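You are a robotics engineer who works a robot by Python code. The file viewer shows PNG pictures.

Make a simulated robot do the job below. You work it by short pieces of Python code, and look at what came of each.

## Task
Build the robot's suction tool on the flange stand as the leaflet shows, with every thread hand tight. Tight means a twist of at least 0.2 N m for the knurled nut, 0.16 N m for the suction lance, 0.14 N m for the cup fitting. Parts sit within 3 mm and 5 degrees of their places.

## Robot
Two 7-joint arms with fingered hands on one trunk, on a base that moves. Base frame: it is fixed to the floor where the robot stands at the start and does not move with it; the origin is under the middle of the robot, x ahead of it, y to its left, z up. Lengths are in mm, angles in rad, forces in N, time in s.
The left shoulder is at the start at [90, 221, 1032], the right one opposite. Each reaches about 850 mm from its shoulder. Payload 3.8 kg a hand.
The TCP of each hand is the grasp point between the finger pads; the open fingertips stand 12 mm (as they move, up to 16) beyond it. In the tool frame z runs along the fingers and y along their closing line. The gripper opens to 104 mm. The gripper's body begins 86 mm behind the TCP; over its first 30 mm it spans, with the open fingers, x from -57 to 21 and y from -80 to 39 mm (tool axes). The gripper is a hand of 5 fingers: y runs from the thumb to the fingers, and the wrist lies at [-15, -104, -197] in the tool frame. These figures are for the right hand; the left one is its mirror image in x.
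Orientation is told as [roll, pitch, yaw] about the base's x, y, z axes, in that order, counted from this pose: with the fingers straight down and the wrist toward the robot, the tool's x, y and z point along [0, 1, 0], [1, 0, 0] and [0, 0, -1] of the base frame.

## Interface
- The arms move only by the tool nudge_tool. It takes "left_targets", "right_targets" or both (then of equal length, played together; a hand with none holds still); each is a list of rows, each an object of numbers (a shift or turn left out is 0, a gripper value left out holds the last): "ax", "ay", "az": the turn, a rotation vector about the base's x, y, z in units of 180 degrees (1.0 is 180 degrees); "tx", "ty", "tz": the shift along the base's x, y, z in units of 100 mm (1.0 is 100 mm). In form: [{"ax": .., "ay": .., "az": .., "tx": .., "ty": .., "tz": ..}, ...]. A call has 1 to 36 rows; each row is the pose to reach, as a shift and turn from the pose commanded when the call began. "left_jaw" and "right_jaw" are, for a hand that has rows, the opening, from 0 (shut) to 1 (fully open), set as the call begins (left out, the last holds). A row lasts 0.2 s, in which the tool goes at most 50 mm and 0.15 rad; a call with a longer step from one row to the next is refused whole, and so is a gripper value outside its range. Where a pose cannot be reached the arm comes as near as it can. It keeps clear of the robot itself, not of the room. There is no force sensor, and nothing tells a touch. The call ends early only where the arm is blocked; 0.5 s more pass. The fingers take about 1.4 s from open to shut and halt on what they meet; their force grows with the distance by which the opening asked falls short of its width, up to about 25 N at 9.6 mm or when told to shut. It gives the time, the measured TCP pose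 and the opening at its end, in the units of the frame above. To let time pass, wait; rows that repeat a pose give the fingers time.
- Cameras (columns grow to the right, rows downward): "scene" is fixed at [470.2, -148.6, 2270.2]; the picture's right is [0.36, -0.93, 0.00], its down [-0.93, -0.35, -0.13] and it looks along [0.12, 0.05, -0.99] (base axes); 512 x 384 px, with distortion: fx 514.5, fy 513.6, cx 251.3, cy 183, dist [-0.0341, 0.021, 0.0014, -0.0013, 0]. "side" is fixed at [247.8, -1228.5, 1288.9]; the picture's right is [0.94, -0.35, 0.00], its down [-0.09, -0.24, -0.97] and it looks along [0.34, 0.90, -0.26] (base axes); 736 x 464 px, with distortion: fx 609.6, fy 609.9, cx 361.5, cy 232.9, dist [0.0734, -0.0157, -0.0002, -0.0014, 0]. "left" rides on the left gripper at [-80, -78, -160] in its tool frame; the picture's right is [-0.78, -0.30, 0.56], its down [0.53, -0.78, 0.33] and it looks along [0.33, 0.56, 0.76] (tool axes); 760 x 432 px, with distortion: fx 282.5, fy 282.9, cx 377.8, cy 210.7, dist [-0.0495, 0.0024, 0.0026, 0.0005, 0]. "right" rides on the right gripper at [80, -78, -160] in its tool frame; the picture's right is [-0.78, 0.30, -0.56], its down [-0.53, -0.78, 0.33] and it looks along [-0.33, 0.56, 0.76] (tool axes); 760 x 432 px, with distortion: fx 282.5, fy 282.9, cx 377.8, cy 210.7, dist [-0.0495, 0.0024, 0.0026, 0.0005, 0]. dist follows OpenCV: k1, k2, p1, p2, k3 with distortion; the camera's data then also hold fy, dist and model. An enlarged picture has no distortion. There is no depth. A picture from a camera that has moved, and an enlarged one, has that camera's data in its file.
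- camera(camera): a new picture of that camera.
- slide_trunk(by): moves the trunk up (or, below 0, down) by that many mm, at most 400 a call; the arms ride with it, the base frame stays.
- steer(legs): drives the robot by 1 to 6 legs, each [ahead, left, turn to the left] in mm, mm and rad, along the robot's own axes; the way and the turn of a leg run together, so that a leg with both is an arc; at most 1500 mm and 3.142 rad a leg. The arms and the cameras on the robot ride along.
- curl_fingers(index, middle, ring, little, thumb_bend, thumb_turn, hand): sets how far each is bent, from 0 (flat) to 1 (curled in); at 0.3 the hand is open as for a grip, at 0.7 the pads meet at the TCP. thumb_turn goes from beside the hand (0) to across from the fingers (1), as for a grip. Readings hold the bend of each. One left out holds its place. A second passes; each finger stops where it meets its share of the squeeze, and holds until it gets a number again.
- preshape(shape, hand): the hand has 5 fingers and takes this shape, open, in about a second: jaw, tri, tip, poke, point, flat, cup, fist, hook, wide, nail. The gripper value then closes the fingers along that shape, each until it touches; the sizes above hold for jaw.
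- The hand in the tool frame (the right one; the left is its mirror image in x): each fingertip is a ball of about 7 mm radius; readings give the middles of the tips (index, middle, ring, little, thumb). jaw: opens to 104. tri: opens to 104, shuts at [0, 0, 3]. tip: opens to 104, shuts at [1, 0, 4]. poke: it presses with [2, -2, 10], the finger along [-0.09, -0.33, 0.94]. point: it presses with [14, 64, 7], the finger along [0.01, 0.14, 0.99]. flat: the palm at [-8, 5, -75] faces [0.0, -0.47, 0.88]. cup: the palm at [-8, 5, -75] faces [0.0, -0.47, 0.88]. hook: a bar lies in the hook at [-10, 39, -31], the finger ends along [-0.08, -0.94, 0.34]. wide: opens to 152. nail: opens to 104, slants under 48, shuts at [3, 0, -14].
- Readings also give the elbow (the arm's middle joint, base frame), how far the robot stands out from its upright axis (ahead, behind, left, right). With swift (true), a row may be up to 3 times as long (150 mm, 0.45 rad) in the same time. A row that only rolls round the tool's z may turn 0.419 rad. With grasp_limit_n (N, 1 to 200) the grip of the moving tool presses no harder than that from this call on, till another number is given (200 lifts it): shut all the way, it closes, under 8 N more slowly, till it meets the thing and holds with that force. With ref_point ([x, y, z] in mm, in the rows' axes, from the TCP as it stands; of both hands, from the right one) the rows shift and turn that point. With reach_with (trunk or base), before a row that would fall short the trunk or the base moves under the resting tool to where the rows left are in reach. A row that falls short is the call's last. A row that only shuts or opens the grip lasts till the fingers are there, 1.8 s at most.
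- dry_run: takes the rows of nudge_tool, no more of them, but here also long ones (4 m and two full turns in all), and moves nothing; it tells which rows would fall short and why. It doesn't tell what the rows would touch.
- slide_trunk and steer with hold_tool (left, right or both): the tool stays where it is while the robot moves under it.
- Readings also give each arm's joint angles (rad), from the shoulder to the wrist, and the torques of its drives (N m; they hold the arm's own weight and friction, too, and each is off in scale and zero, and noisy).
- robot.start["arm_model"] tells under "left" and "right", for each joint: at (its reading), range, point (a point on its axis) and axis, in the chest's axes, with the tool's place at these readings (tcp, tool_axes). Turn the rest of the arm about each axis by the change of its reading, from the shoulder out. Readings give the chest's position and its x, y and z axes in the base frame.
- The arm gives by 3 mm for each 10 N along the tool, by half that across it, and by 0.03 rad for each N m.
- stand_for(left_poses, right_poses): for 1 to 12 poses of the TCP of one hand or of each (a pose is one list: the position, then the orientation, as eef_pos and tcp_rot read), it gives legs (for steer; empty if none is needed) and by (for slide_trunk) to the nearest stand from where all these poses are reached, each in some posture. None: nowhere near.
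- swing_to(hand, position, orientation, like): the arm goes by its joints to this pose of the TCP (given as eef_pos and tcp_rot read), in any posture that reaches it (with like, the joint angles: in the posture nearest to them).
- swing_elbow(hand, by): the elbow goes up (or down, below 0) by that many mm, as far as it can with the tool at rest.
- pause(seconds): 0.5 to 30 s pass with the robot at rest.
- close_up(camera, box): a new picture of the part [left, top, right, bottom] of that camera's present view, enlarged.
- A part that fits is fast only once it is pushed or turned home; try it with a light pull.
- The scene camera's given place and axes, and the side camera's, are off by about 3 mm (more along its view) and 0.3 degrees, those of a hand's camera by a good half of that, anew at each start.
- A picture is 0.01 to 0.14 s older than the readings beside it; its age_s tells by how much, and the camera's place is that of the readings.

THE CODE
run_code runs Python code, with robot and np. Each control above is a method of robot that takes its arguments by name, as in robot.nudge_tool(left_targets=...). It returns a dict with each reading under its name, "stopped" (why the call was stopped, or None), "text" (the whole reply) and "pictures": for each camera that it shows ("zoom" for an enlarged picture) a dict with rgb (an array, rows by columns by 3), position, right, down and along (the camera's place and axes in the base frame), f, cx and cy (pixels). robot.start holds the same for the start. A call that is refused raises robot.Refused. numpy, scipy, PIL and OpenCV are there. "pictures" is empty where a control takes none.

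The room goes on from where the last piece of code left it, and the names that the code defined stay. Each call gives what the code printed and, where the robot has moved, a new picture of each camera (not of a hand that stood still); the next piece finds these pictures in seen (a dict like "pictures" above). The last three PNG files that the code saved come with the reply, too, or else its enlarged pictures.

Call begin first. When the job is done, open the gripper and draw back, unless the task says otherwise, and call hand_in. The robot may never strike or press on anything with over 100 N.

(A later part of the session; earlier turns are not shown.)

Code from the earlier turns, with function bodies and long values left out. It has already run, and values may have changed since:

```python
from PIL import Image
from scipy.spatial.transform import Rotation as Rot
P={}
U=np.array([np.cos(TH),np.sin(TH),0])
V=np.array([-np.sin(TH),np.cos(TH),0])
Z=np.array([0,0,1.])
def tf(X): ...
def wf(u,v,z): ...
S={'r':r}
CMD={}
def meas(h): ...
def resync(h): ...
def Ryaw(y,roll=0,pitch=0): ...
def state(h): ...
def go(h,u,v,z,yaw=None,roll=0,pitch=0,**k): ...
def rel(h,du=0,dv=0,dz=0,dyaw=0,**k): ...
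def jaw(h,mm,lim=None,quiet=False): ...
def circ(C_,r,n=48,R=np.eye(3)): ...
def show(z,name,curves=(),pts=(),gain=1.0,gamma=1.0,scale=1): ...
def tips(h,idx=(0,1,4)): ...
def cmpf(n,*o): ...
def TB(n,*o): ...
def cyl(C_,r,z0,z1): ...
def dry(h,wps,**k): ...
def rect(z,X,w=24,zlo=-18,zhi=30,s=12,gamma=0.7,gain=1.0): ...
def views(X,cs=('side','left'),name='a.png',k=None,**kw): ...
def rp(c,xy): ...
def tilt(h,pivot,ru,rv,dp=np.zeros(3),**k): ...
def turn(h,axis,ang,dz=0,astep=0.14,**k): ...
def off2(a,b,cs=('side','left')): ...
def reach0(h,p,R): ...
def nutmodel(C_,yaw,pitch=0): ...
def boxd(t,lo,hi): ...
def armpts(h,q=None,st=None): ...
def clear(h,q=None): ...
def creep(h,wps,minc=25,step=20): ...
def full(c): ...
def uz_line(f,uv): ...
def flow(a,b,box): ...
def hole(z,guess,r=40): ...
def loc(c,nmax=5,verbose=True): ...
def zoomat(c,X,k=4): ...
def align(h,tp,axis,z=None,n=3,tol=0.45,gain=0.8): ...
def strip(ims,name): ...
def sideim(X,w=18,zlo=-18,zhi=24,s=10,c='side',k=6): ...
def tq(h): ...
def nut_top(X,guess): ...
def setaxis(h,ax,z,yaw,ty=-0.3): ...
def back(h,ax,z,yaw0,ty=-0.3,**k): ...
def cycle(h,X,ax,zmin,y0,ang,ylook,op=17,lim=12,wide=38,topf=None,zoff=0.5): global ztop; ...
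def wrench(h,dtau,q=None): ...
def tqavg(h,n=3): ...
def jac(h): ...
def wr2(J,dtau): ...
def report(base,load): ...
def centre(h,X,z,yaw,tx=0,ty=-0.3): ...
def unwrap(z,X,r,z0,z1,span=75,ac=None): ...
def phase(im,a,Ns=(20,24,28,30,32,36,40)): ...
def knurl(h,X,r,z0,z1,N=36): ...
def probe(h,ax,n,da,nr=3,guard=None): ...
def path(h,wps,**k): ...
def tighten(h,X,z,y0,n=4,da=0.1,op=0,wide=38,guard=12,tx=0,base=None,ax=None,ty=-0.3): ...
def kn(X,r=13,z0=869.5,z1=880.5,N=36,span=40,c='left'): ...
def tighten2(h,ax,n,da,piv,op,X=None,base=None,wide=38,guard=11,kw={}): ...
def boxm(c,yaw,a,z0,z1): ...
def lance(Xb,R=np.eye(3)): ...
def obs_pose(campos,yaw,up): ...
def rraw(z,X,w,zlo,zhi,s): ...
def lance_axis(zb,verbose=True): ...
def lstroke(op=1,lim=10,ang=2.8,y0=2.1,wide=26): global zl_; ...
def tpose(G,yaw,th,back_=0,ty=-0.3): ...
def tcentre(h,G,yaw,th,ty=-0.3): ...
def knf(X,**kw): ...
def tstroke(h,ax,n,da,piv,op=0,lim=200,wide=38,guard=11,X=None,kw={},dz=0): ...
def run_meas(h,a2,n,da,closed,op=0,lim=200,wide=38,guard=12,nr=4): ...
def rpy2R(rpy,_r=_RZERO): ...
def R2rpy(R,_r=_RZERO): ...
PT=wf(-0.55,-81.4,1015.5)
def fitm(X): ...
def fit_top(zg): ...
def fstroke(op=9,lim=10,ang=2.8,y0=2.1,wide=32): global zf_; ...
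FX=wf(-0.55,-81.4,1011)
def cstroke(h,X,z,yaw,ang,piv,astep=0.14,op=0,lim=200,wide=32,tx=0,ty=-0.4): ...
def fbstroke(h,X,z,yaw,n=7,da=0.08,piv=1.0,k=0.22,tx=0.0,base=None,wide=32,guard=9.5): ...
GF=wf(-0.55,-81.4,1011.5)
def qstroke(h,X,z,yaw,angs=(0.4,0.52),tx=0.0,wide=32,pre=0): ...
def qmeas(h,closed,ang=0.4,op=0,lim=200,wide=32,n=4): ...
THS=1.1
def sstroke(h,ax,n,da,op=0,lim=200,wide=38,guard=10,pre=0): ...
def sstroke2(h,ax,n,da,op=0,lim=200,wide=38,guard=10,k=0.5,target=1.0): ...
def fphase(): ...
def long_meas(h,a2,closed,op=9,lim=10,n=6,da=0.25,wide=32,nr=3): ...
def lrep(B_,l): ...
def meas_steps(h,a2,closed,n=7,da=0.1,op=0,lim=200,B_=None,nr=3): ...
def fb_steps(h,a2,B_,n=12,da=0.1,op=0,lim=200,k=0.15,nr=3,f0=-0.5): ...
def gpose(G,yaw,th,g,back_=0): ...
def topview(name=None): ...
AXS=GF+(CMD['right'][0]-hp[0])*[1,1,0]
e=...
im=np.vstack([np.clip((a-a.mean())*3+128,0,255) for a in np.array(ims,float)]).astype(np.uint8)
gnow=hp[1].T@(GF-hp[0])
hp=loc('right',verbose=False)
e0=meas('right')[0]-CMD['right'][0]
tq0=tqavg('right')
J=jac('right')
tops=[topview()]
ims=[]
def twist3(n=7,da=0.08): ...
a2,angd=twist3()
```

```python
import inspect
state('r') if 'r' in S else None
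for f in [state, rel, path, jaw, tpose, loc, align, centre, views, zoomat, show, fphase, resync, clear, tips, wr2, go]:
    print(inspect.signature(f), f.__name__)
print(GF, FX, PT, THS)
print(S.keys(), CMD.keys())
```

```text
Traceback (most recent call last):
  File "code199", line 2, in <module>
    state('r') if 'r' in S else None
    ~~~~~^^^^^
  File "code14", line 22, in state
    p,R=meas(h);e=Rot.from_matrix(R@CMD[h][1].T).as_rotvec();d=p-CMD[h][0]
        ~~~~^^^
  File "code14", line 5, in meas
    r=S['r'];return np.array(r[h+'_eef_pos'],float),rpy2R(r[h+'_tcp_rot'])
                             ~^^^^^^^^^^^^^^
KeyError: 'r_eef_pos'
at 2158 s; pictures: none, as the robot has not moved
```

```python
state('right');state('left')
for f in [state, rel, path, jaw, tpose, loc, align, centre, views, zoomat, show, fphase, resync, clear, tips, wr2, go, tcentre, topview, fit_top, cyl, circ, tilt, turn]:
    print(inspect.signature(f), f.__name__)
print(GF, FX, PT, THS)
print(S.keys(), CMD.keys())
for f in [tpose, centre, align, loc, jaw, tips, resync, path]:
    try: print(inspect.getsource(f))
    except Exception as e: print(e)
```

```text
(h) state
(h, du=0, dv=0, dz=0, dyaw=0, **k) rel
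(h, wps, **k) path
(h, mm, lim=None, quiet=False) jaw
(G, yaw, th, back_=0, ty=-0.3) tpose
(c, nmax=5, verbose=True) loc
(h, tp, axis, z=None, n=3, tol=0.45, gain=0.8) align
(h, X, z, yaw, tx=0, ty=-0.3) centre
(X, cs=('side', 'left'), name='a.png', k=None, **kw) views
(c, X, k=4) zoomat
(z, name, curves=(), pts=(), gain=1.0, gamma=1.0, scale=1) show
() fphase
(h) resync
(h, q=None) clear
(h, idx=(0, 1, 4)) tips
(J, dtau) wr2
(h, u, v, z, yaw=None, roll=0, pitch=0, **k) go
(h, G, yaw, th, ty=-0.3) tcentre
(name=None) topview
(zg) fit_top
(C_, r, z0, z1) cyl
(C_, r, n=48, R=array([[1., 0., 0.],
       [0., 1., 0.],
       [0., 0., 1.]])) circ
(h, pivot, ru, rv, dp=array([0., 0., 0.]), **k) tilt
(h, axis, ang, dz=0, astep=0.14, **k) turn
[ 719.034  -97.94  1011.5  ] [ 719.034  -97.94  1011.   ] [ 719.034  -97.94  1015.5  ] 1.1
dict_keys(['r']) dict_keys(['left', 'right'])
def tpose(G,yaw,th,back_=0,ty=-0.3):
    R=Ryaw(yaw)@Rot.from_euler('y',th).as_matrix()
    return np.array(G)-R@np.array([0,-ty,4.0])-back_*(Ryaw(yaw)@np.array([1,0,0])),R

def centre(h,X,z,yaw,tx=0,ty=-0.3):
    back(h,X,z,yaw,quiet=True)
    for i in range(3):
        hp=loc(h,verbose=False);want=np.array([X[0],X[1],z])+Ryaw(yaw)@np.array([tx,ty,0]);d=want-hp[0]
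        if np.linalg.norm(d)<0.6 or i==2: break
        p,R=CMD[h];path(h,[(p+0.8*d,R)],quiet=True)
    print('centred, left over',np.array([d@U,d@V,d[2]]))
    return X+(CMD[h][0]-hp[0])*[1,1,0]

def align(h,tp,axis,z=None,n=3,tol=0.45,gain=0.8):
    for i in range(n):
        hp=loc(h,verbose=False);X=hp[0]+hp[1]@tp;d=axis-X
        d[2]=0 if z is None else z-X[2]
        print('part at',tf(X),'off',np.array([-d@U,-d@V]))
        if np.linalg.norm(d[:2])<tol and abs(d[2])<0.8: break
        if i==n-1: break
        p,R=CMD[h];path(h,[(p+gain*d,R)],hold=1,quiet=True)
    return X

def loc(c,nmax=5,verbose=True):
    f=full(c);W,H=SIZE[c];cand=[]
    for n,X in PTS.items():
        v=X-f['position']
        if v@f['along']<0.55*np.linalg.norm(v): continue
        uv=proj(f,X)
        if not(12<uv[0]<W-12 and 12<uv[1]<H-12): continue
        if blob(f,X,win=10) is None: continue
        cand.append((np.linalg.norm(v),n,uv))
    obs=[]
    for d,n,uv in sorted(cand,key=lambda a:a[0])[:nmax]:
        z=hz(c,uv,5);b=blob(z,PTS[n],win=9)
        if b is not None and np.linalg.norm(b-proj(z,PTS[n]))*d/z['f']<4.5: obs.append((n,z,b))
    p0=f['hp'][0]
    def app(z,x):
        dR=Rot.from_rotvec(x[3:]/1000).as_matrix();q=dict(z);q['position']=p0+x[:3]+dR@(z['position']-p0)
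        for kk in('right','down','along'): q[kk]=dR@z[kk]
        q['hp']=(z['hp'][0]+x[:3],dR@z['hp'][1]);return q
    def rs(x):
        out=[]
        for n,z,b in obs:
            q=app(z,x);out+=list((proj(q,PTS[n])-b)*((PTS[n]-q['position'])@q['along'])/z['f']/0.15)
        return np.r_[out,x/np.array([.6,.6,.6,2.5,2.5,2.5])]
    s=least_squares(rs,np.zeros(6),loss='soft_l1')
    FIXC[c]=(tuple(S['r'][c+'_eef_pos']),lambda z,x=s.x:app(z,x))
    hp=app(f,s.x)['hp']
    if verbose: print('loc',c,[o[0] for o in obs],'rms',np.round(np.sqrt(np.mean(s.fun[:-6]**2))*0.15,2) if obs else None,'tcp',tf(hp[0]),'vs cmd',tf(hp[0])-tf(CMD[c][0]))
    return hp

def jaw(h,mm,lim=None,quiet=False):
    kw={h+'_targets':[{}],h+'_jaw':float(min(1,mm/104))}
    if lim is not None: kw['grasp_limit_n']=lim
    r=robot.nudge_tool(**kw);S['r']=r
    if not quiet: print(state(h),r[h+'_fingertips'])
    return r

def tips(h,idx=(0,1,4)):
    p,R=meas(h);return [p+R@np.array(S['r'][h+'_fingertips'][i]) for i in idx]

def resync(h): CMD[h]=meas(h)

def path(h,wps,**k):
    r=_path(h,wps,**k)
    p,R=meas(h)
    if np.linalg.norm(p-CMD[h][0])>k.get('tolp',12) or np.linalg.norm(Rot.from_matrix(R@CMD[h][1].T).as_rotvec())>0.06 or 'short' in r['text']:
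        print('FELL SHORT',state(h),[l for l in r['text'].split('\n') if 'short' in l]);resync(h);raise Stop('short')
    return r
at 2158 s; pictures: none, as the robot has not moved
```

```python
print(state('right'), S['r']['right_fingertips'])
print([tf(x).round(1) for x in tips('right',(0,1,2,3,4))])
r=robot.curl_fingers(hand='right',index=0.5,thumb_bend=0.5);S['r']=r
print(state('right'), S['r']['right_fingertips'])
print([tf(x).round(1) for x in tips('right',(0,1,2,3,4))])
print(r['text'][:1500])
```

```text
right uvz [  -8.557  -83.619 1008.2  ] yaw 0.295 err uvz [-0.215 -0.594  0.713] rot(mrad) [ 1. -3.  5.] w 15.2 [[0.0, 21.5, 7.1], [-8.3, -11.0, -18.6], [-25.5, -7.3, -56.0], [-36.6, -8.1, -62.2], [2.8, -7.9, 5.0]]
[array([  10.2,  -71.3, 1005. ]), array([ -13.2, -106.3, 1009.2]), array([   2.3, -144.6, 1010.9]), array([   4.7, -154.9, 1003.8]), array([ -17.8,  -80.4, 1008.4])]
right uvz [  -8.557  -83.619 1008.   ] yaw 0.295 err uvz [-0.215 -0.594  0.513] rot(mrad) [ 1. -3.  5.] w 31.9 [[6.7, 35.6, 4.9], [-10.0, -12.7, -23.1], [-25.5, -7.3, -56.0], [-36.6, -8.1, -62.2], [2.3, -11.3, 3.4]]
[array([  23.3,  -66.2, 1011.9]), array([ -13.4, -111.4, 1009.5]), array([   2.3, -144.6, 1010.7]), array([   4.7, -154.9, 1003.6]), array([ -20.6,  -83. , 1008.5])]
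clock: 2158.9
left_eef_pos: [573.9, 78.0, 957.8]
left_tcp_rot: [0.105, -0.442, -0.857]
left_grip_width: 24.1
left_shape: tri
left_bend: [0.59, 0.6, 0.95, 0.96, 0.61, 1.0]
left_fingertips: [[-9.9, 20.4, 4.1], [9.1, 20.1, 5.0], [25.1, -8.1, -54.9], [36.3, -7.5, -61.8], [0.0, -20.6, 2.4]]
left_joint angles: [1.401, 1.005, -1.604, 2.386, 0.6, -0.532, 0.665]
left_joint torques: [9.67, 0.82, 6.11, 2.81, -0.32, 0.82, 0.16]
left_elbow: [290.1, 493.4, 1124.4]
right_eef_pos: [711.9, -102.2, 1008.0]
right_tcp_rot: [1.1, -0.003, 0.563]
right_grip_width: 31.9
right_shape: fingers
right_bend: [0.47, 0.83, 0.95, 0.96, 0.72, 1.0]
right_fingertips: [[6.7, 35.6, 4.9], [-10.0, -12.7, -23.1], [-25.5, -7.3, -56.0], [-36.6, -8.1, -62.2], [2.3, -11.3, 3.4]]
right_joint angles: [1.063, 1.422, -1.152, 1.73, 2.688, -0.85, -0.208]
right_joint torques: [10.21, 5.89, 8.8, 0.47, 0.81, 0.08, -0.05]
right_elbow: [434.1, -459.5, 1142.8]
trunk travel left (down, up): [-252.0, 205.0]
robot x, y, heading: [194.9, -1.1, 0.265]
stands out: [535.0, 361.0, 508.0, 568.0]
chest position: [201.1, 0.7, 1180.6]
chest axes: [[0.9586, 0.2624, -0.1105], [-0.264, 0.9645, 0.0001], [0.1066, 0.0291, 0.9939]]
at 2159 s; pictures: scene, right, side
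```

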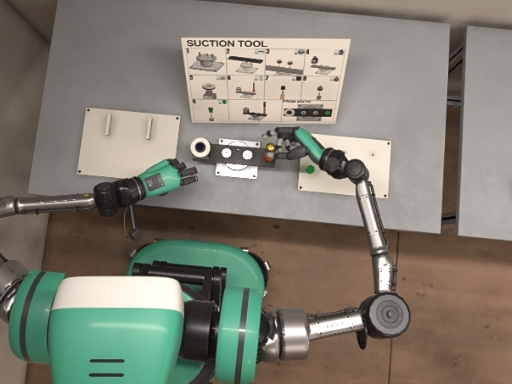

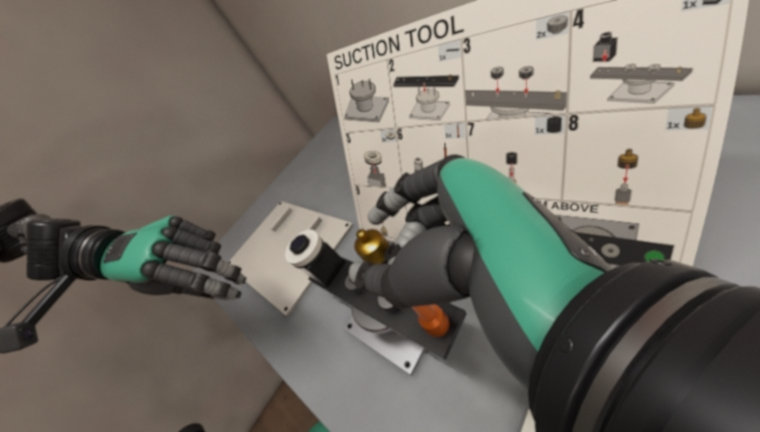

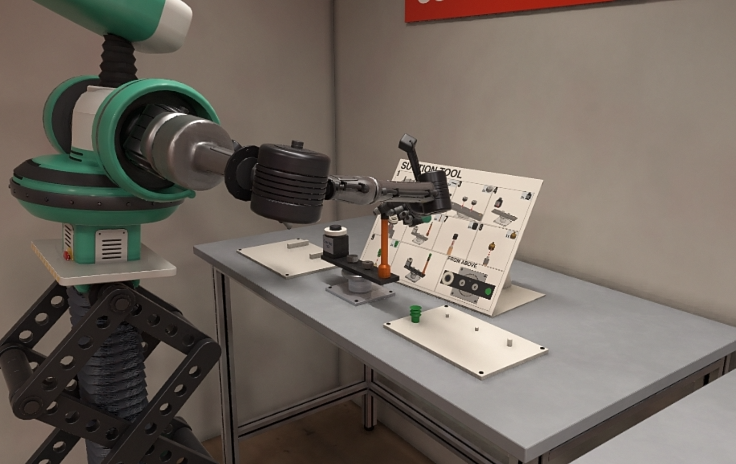

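```python
r=robot.curl_fingers(hand='right',thumb_bend=0.5);S['r']=r
print(state('right'), S['r']['right_fingertips'], r['right_bend'])
print([tf(x).round(1) for x in tips('right',(0,1,2,3,4))])
```

```text
right uvz [  -8.557  -83.619 1008.   ] yaw 0.295 err uvz [-0.215 -0.594  0.513] rot(mrad) [ 1. -3.  5.] w 51.9 [[5.9, 31.6, 4.0], [-9.6, -11.3, -20.6], [-25.5, -7.3, -56.0], [-36.6, -8.1, -62.2], [-4.3, -34.0, 2.4]] [0.5, 0.82, 0.95, 0.96, 0.51, 1.0]
[array([  19.9,  -68.5, 1011.5]), array([ -12.8, -108.6, 1008.8]), array([   2.3, -144.6, 1010.7]), array([   4.7, -154.9, 1003.6]), array([ -41.1,  -93.3, 1003. ])]
at 2160 s; pictures: scene, right, side
```

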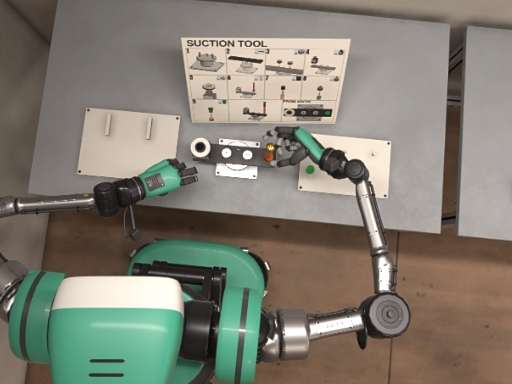

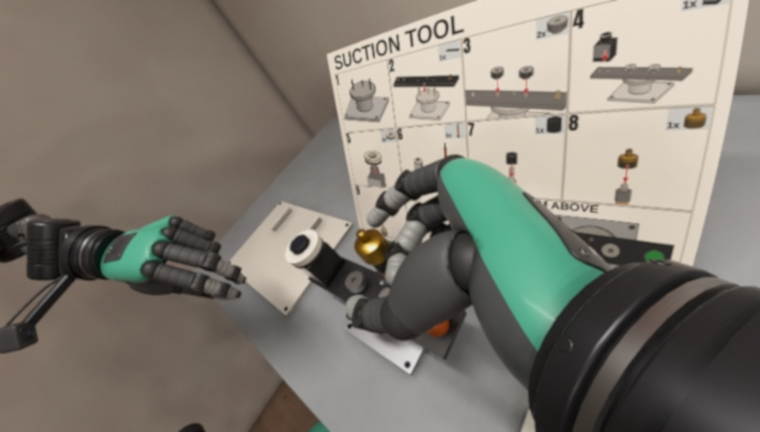

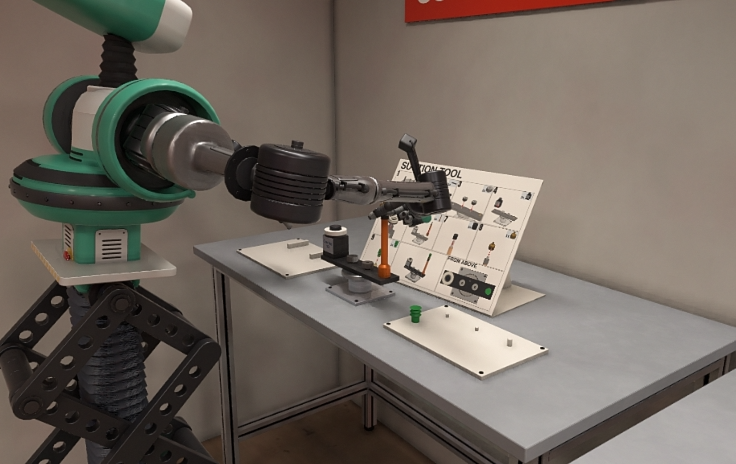

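```python
r=robot.curl_fingers(hand='right',index=0.42);S['r']=r
p,R=CMD['right'];d=-(Ryaw(0.295)@np.array([1,0,0]))
print(d@U,d@V)
path('right',[(p+60*d,R)],step=12)
print(dry('right',[tpose(GF+40*Z,0.6,0.6,70),(wf(10,-150,1062),Ryaw(0.6))]))
```

```text
0.2907398501236426 -0.9568021423210138
right uvz [   9.478 -140.316 1008.2  ] yaw 0.295 err uvz [0.375 0.118 0.713] rot(mrad) [ 1. -3.  5.] w 62.6
every row is in reach
right fingertips at the last pose, as now bent (base frame): [[772.0, -124.0, 1059.0], [749.0, -176.0, 1084.0], [763.0, -182.0, 1119.0], [771.0, -190.0, 1125.0], [729.0, -190.0, 1060.0]]
None
at 2162 s; pictures: scene, right, side
```

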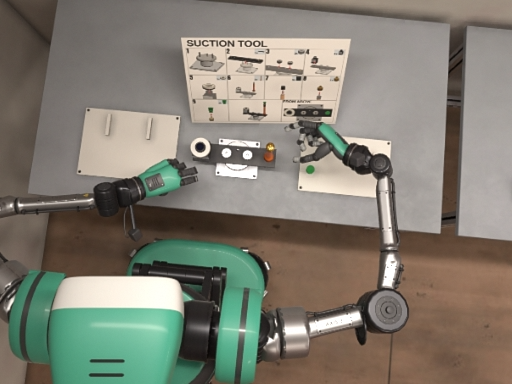

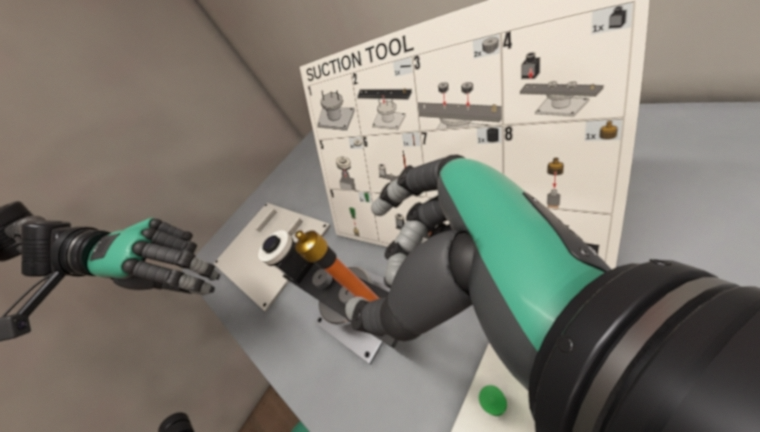

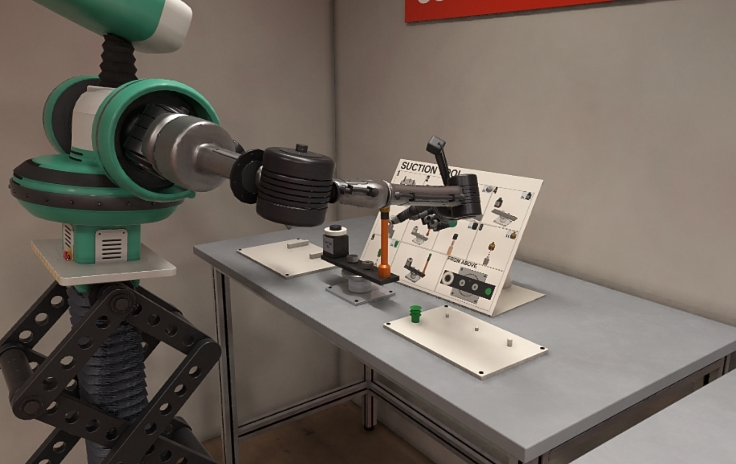

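```python
path('right',[tpose(GF+40*Z,0.6,0.6,70),(wf(10,-150,1062),Ryaw(0.6))])
r=robot.preshape(shape='tri',hand='right');S['r']=r
jaw('right',40,lim=7)
print(fphase())
z=robot.close_up(camera='scene',box=[175,80,355,130])['pictures']['zoom']
from PIL import Image
Image.fromarray(z['rgb']).save('leaf.png')
```

```text
right uvz [  11.815 -148.424 1063.7  ] yaw 0.602 err uvz [1.815 1.576 1.7  ] rot(mrad) [-4. -1.  2.] w 62.6
right uvz [  11.691 -149.634 1063.   ] yaw 0.602 err uvz [1.691 0.366 1.   ] rot(mrad) [-3.  1.  2.] w 39.8 [[9.3, 26.5, 4.0], [-9.3, 26.3, 4.4], [-25.3, -6.7, -55.3], [-36.6, -8.1, -62.2], [0.9, -29.3, 3.6]]
((-0.32, 3.5, 3.0), array([[[95, 67, 21],
        [93, 65, 19],
        [91, 63, 17],
        ...,
        [73, 44, 11],
        [73, 44, 11],
        [73, 44, 11]],

       [[94, 66, 20],
        [92, 64, 18],
        [90, 63, 16],
        ...,
        [72, 43, 10],
        [72, 43, 10],
        [72, 43, 11]],

       [[95, 67, 20],
        [94, 65, 19],
        [92, 63, 17],
        ...,
        [73, 44, 11],
        [72, 44, 11],
        [72, 44, 11]],

       ...,

       [[92, 65, 18],
        [90, 63, 16],
        [87, 60, 14],
        ...,
        [77, 49, 13],
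        [77, 49, 13],
        [77, 49, 13]],

       [[94, 67, 19],
        [91, 64, 17],
        [88, 62, 15],
        ...,
        [78, 48, 13],
        [78, 48, 13],
        [78, 48, 13]],

       [[94, 67, 19],
        [91, 65, 17],
        [89, 63, 16],
        ...,
        [77, 47, 12],
        [77, 47, 12],
        [77, 47, 12]]], shape=(80, 384, 3), dtype=uint8))
at 2167 s; pictures: scene, right, side, leaf.png
```

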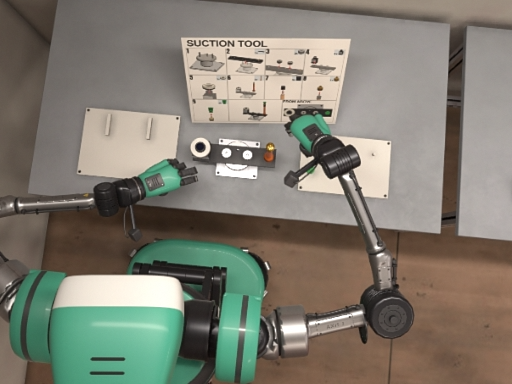

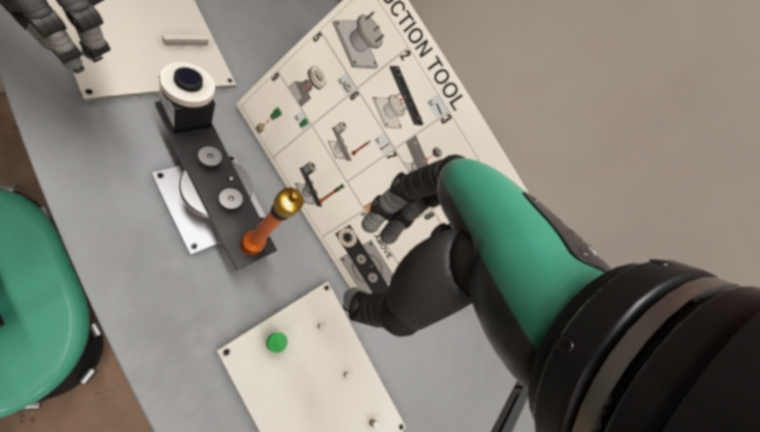

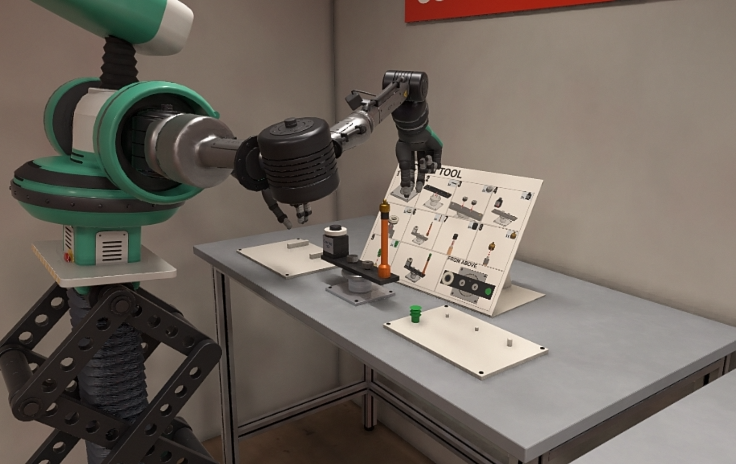

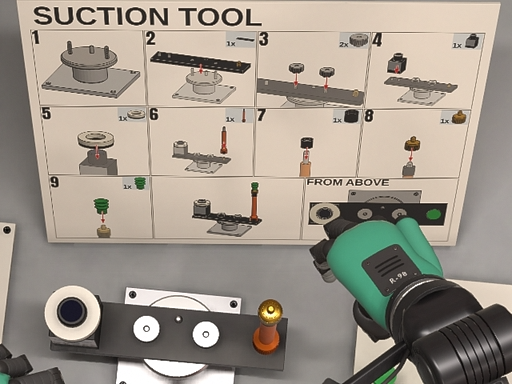

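```python
print(tf(P['cup']))
wps=[(wf(0,-205,1020),Ryaw(0.5)),(wf(-16.8,-202.5,900),Ryaw(0.3))]
print(dry('right',wps))
path('right',wps)
hp=loc('right')
CU=wf(-16.8,-202.5,808)
views(CU,cs=('side','right'),w=22,zlo=-8,zhi=40,s=12,k={'side':6,'right':6},gamma=0.6)
```

```text
[ -16.802 -202.546  836.969]
every row is in reach
right fingertips at the last pose, as now bent (base frame): [[754.0, -197.0, 897.0], [764.0, -212.0, 897.0], [744.0, -243.0, 956.0], [749.0, -253.0, 963.0], [712.0, -234.0, 898.0]]
None
right uvz [ -13.465 -203.497  901.2  ] yaw 0.301 err uvz [ 3.335 -0.997  1.2  ] rot(mrad) [0. 3. 1.] w 39.4
loc right ['rNL', 'sNR', 'rFL'] rms 0.02 tcp [ -14.008 -202.29   901.188] vs cmd [2.792 0.21  1.188]
at 2170 s; pictures: scene, right, side, a.png
```

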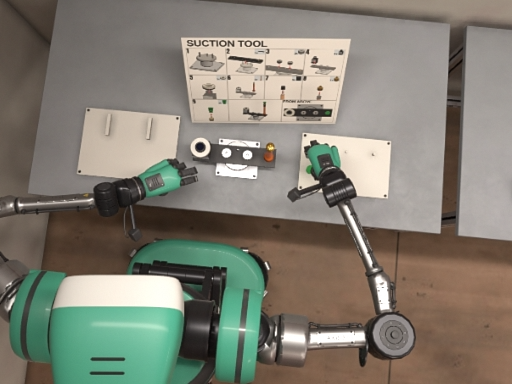

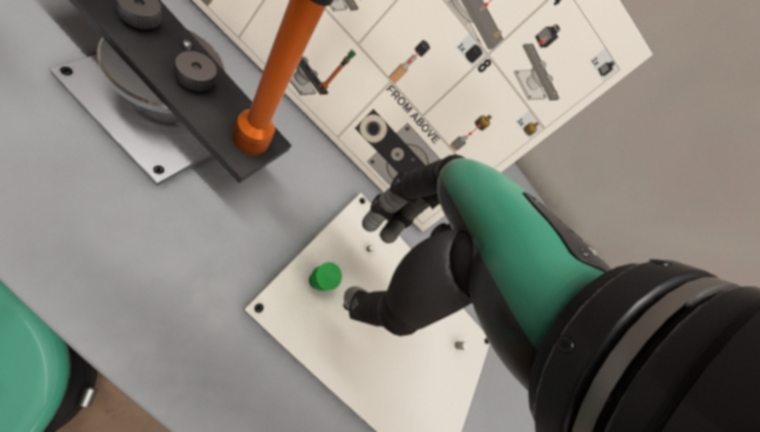

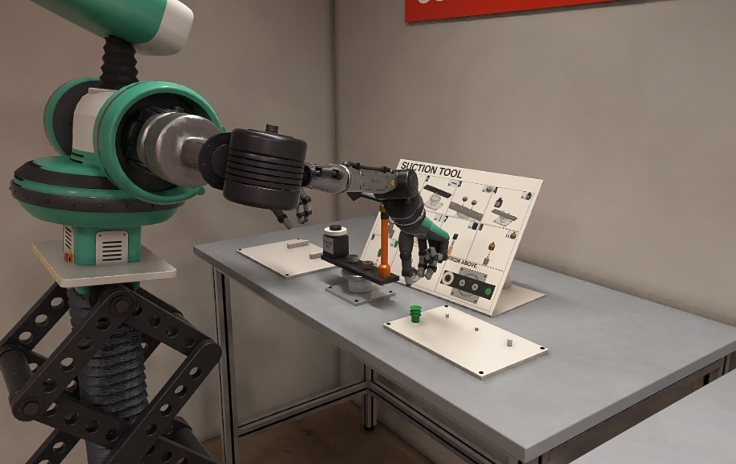

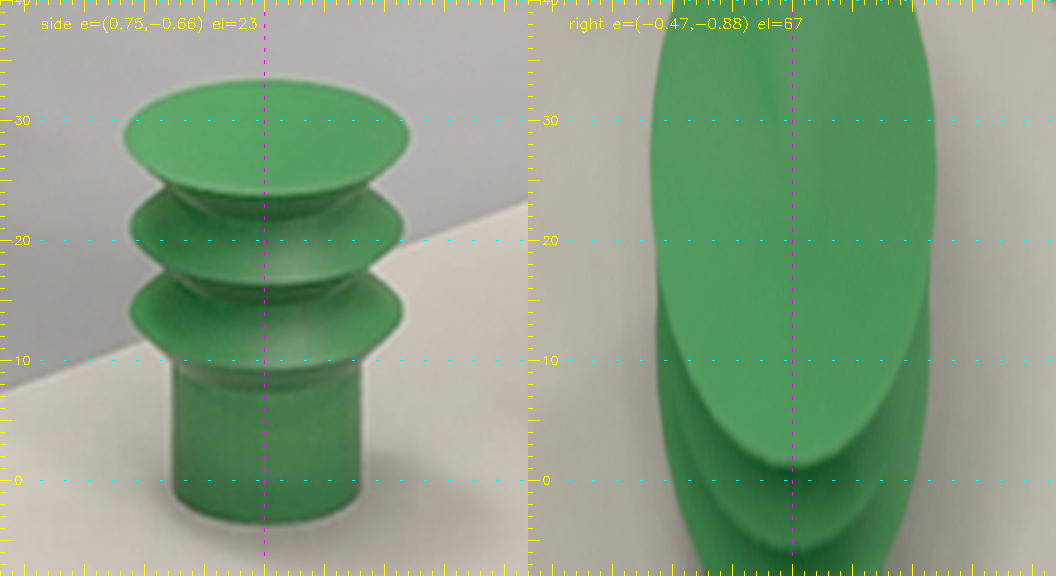

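```python
CU=wf(-16.7,-202.65,808)
jaw('right',36,lim=7)
Xc=centre('right',CU,858,0.3)
Xc=centre('right',Xc*0+CU,829.5,0.3) if False else Xc
p,R=CMD['right'];path('right',[(p-28.5*Z,R)],step=8)
hp=loc('right')
print([tf(hp[0]+hp[1]@np.array(S['r']['right_fingertips'][i])).round(1) for i in (0,1,4)])
views(CU,cs=('side',),w=35,zlo=-8,zhi=50,s=10,k={'side':6,'right':6},gamma=0.6)
z=zoomat('right',CU+20*Z,4);show(z,'b.png',curves=[circ(CU+28.7*Z,12)],gamma=0.7)
```

```text
right uvz [ -13.561 -203.47   901.1  ] yaw 0.301 err uvz [ 3.239 -0.97   1.1  ] rot(mrad) [0. 3. 1.] w 35.6 [[8.5, 25.8, 3.5], [-9.0, 25.1, 4.1], [-24.3, -6.4, -56.1], [-37.4, -8.0, -62.2], [-0.9, -25.1, 3.5]]
centred, left over [-0.403 -0.42  -0.931]
right uvz [ -18.865 -202.014  829.2  ] yaw 0.301 err uvz [0.857 1.144 1.533] rot(mrad) [-0.  4.  1.] w 36.5
loc right ['rNL', 'sNR'] rms 0.02 tcp [ -17.841 -201.283  828.878] vs cmd [1.881 1.876 1.211]
[array([   4.3, -185.5,  825.3]), array([   8.8, -202.4,  824.7]), array([ -42.2, -209.2,  825.6])]
at 2174 s; pictures: scene, right, side, a.png, b.png
```

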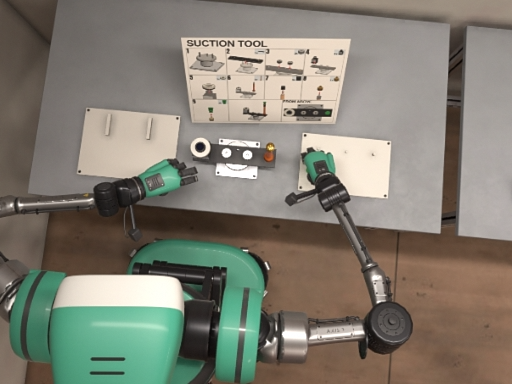

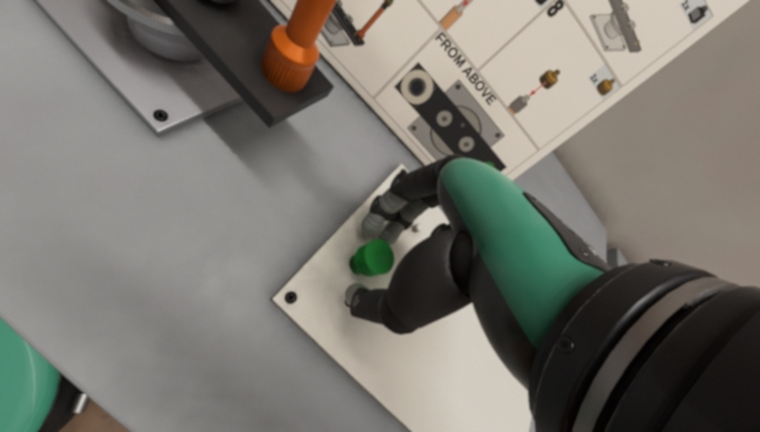

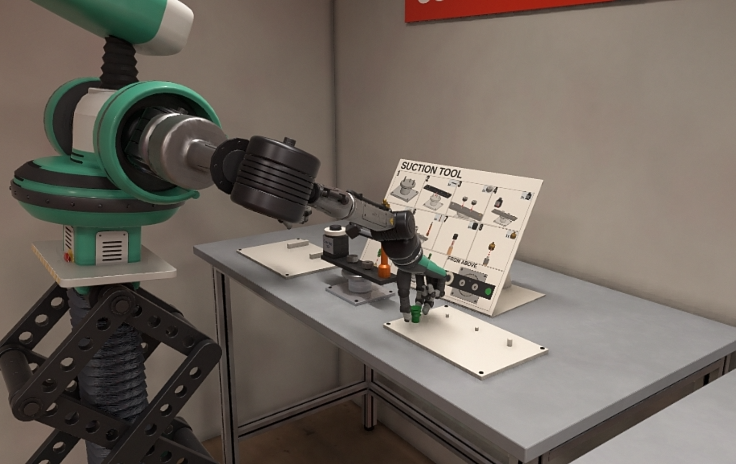

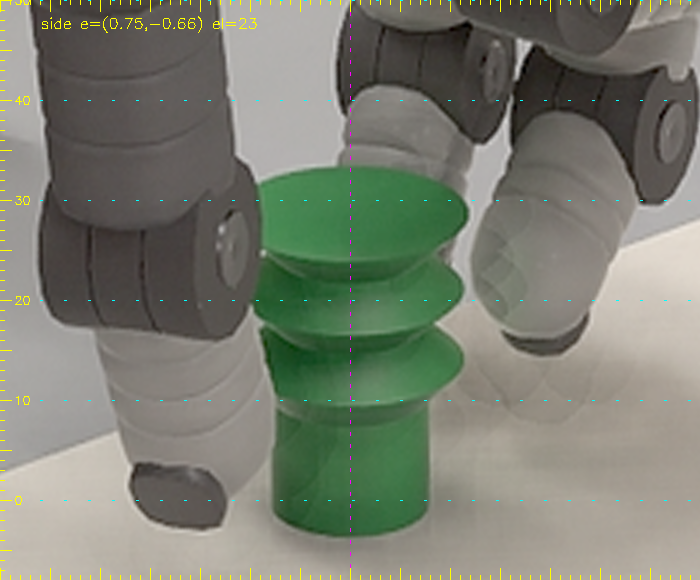

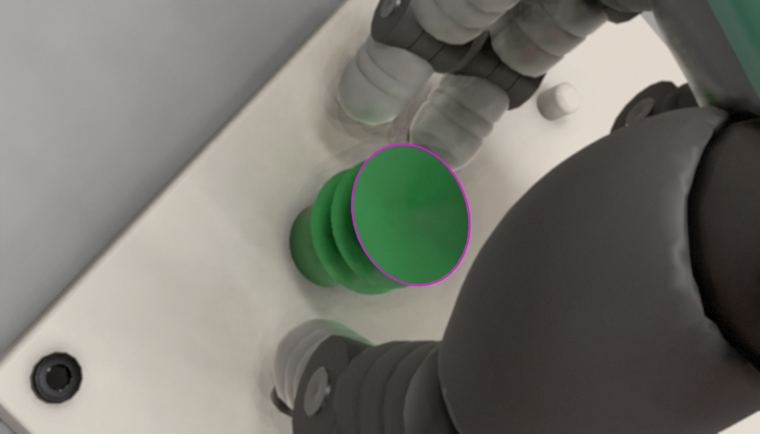

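```python
hp=loc('right',verbose=False)
for i in range(2):
    want=CU+21.5*Z+Ryaw(0.3)@np.array([0,-0.3,0]);d=want-hp[0];print('d',d@U,d@V,d[2])
    if np.linalg.norm(d)<0.6: break
    p,R=CMD['right'];path('right',[(p+0.85*d,R)],quiet=True);hp=loc('right')
print(want-hp[0])
jaw('right',24,lim=7)
jaw('right',12,lim=7)
robot.pause(seconds=0.5)
hp=loc('right')
views(CU,cs=('side',),w=35,zlo=-8,zhi=50,s=10,k={'side':6,'right':6},gamma=0.6)
z=zoomat('right',CU+20*Z,4);show(z,'b.png',curves=[circ(CU+28.7*Z,12)],gamma=0.7)
```

```text
d 0.8543861721093157 -1.4554620274651595 0.620036710759905
loc right ['rNL', 'sNR'] rms 0.03 tcp [ -17.21  -202.854  829.897] vs cmd [1.786 1.541 1.702]
d 0.22290213976319873 0.11579201819635326 -0.3966184421501566
[ 0.184  0.171 -0.397]
right uvz [ -16.859 -203.394  830.9  ] yaw 0.301 err uvz [2.137 1.001 2.706] rot(mrad) [0. 3. 1.] w 23.1 [[8.9, 19.3, 4.1], [-8.6, 17.8, 4.1], [-24.7, -6.7, -56.1], [-36.2, -8.0, -62.1], [0.0, -16.0, 3.4]]
right uvz [ -16.886 -203.491  830.9  ] yaw 0.301 err uvz [2.11  0.905 2.706] rot(mrad) [0. 3. 1.] w 17.6 [[8.3, 16.3, 4.0], [-9.4, 14.9, 4.3], [-24.3, -7.4, -60.4], [-35.9, -8.2, -66.1], [0.3, -15.1, 2.9]]
loc right ['rNL', 'sNR'] rms 0.02 tcp [ -16.53  -202.791  830.51 ] vs cmd [2.466 1.605 2.316]
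at 2178 s; pictures: scene, right, side, a.png, b.png
```

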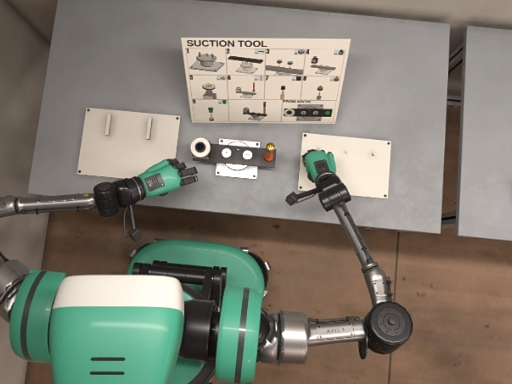

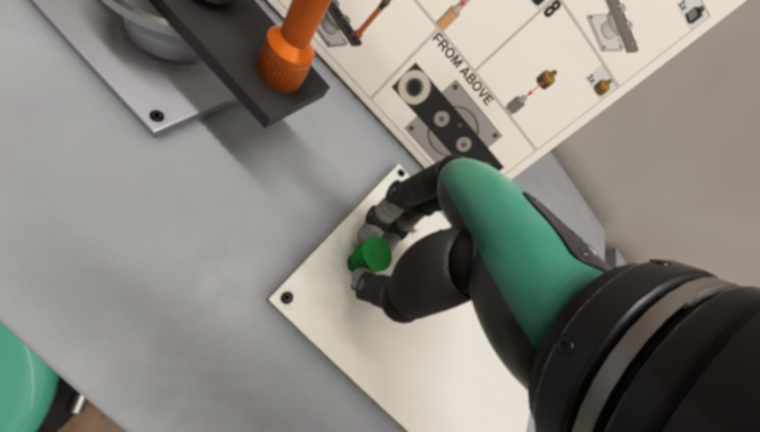

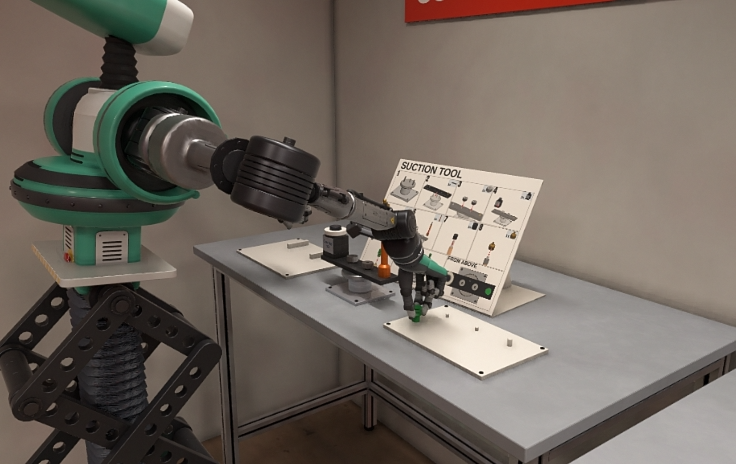

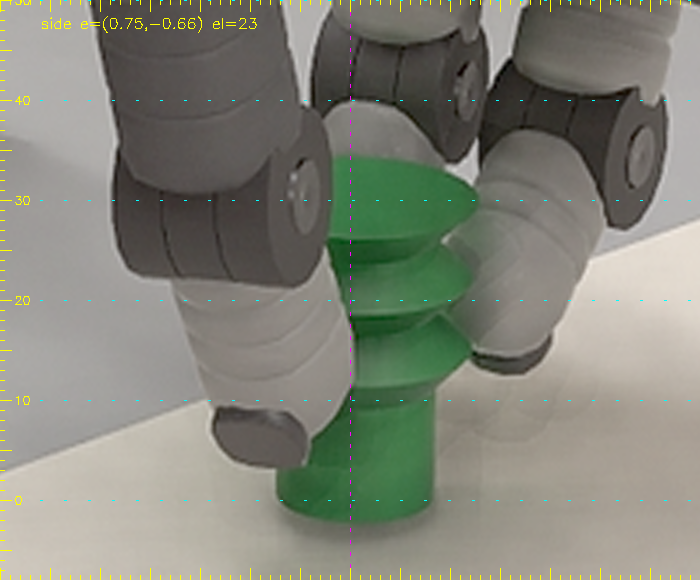

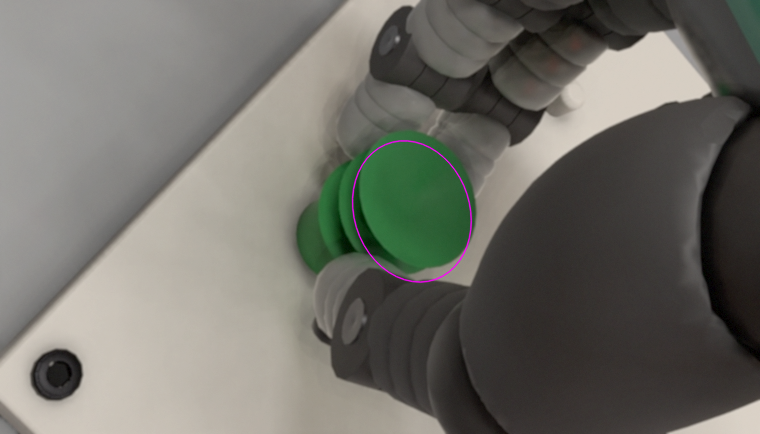

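```python
rel('right',dz=20,step=7)
hp=loc('right')
CUn=CU+21.5*Z
views(CUn,cs=('side',),w=30,zlo=-10,zhi=45,s=12,k={'side':6,'right':6},gamma=0.6)
z=zoomat('right',CUn+18*Z,6);show(z,'b.png',curves=[circ(CUn+28.7*Z,12),circ(CUn,8)],gamma=0.6,scale=1.5)
print(S['r']['right_fingertips'])
```

```text
right uvz [ -18.502 -205.225  849.2  ] yaw 0.301 err uvz [ 0.494 -0.829  1.006] rot(mrad) [0. 3. 1.] w 16.7
loc right ['rNL', 'sNR'] rms 0.03 tcp [ -17.771 -204.443  848.784] vs cmd [ 1.224 -0.048  0.589]
[[8.3, 16.3, 4.0], [-8.7, 15.1, 4.5], [-25.5, -5.0, -66.1], [-36.9, -4.4, -70.8], [0.3, -15.1, 2.9]]
at 2179 s; pictures: scene, right, side, a.png, b.png
```

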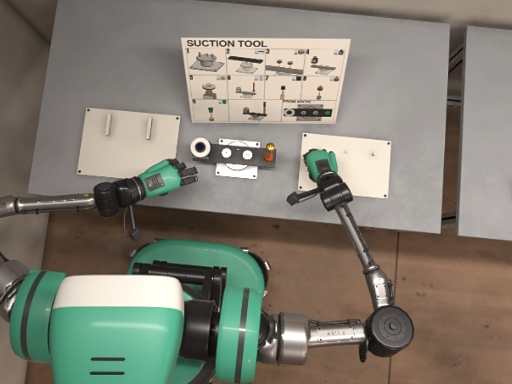

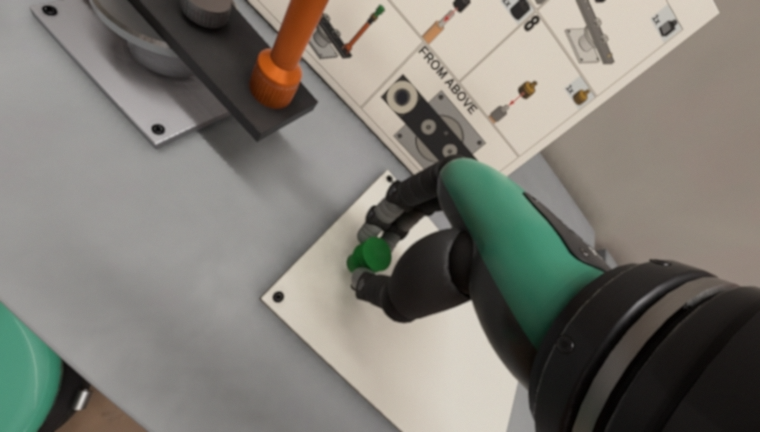

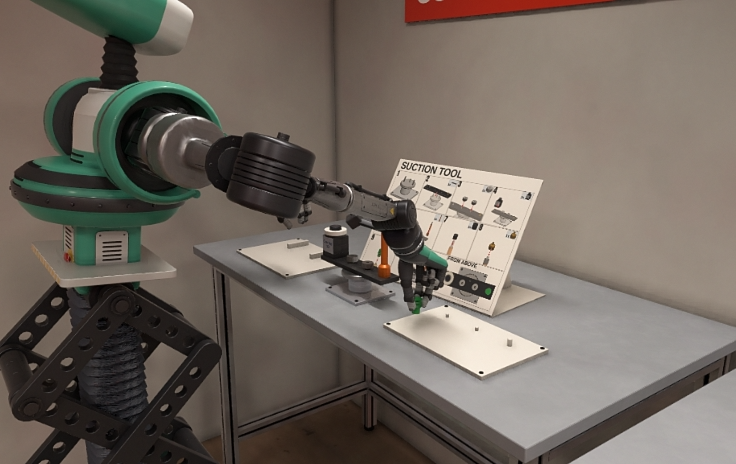

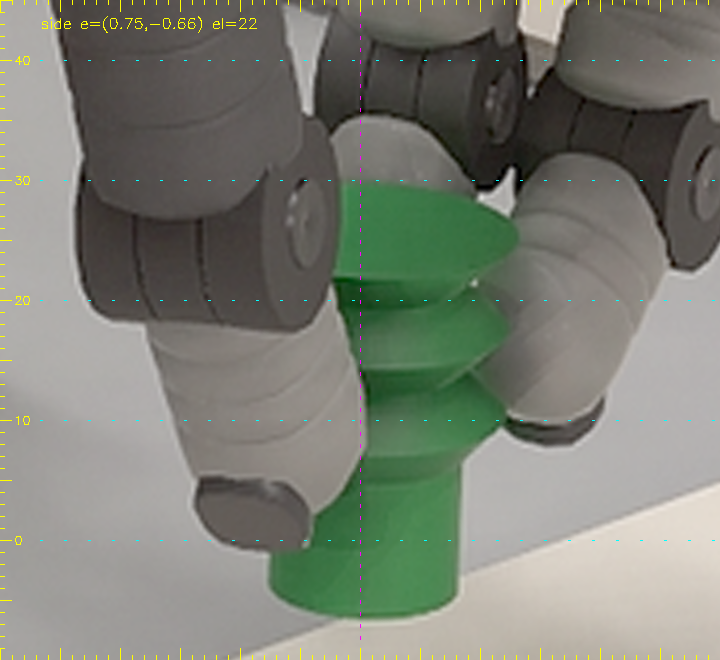

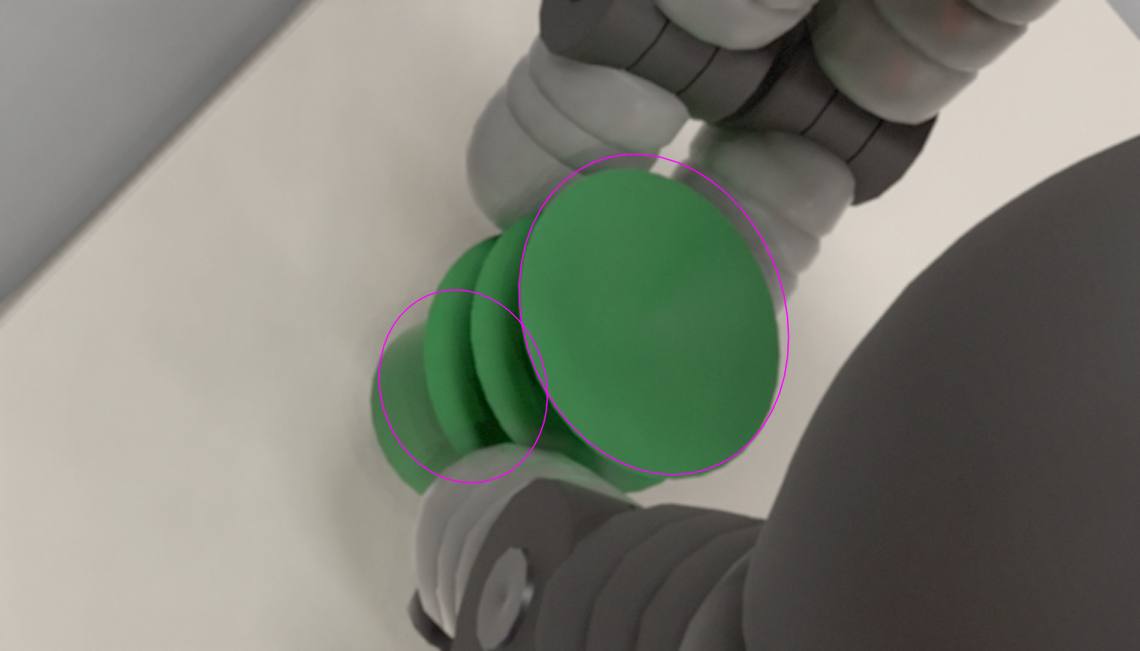

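```python
Bm=wf(-17.4,-203.6,826.2)   # rough cup bottom now
tpC=hp[1].T@(Bm-hp[0]);print(tpC)
wps=[(wf(-15,-205,900),Ryaw(0.35)),(wf(0,-200,1000),Ryaw(0.5)),(wf(0,-170,1072),Ryaw(0.2)),(wf(-0.55,-81.4,1070),Ryaw(0))]
print(dry('right',wps))
path('right',wps,step=20,astep=0.06)
BT=np.array([FX[0],FX[1],1030.0])
X=align('right',tpC,BT,z=1040)
loc('left')
views(BT,cs=('side','left'),w=22,zlo=-25,zhi=45,s=11,k={'side':6,'left':6},gamma=0.6)
```

```text
[ 0.714  0.706 22.58 ]
every row is in reach
right fingertips at the last pose, as now bent (base frame): [[733.0, -85.0, 1067.0], [737.0, -101.0, 1067.0], [722.0, -123.0, 1137.0], [726.0, -135.0, 1142.0], [706.0, -102.0, 1068.0]]
None
right uvz [  -1.451  -82.666 1072.8  ] yaw 0.004 err uvz [-0.901 -1.266  2.8  ] rot(mrad) [-1.  3.  4.] w 16.7
part at [   0.925  -81.507 1049.725] off [ 1.475 -0.107]
part at [   0.317  -81.449 1041.424] off [ 0.867 -0.049]
part at [   0.122  -80.873 1040.14 ] off [0.672 0.527]
loc left ['sNL', 'sNR', 'lFR', 'rNL', 'rNR'] rms 0.03 tcp [-93.839 126.631 958.543] vs cmd [-0.997  1.24  -0.135]
at 2185 s; pictures: scene, right, side, a.png
```

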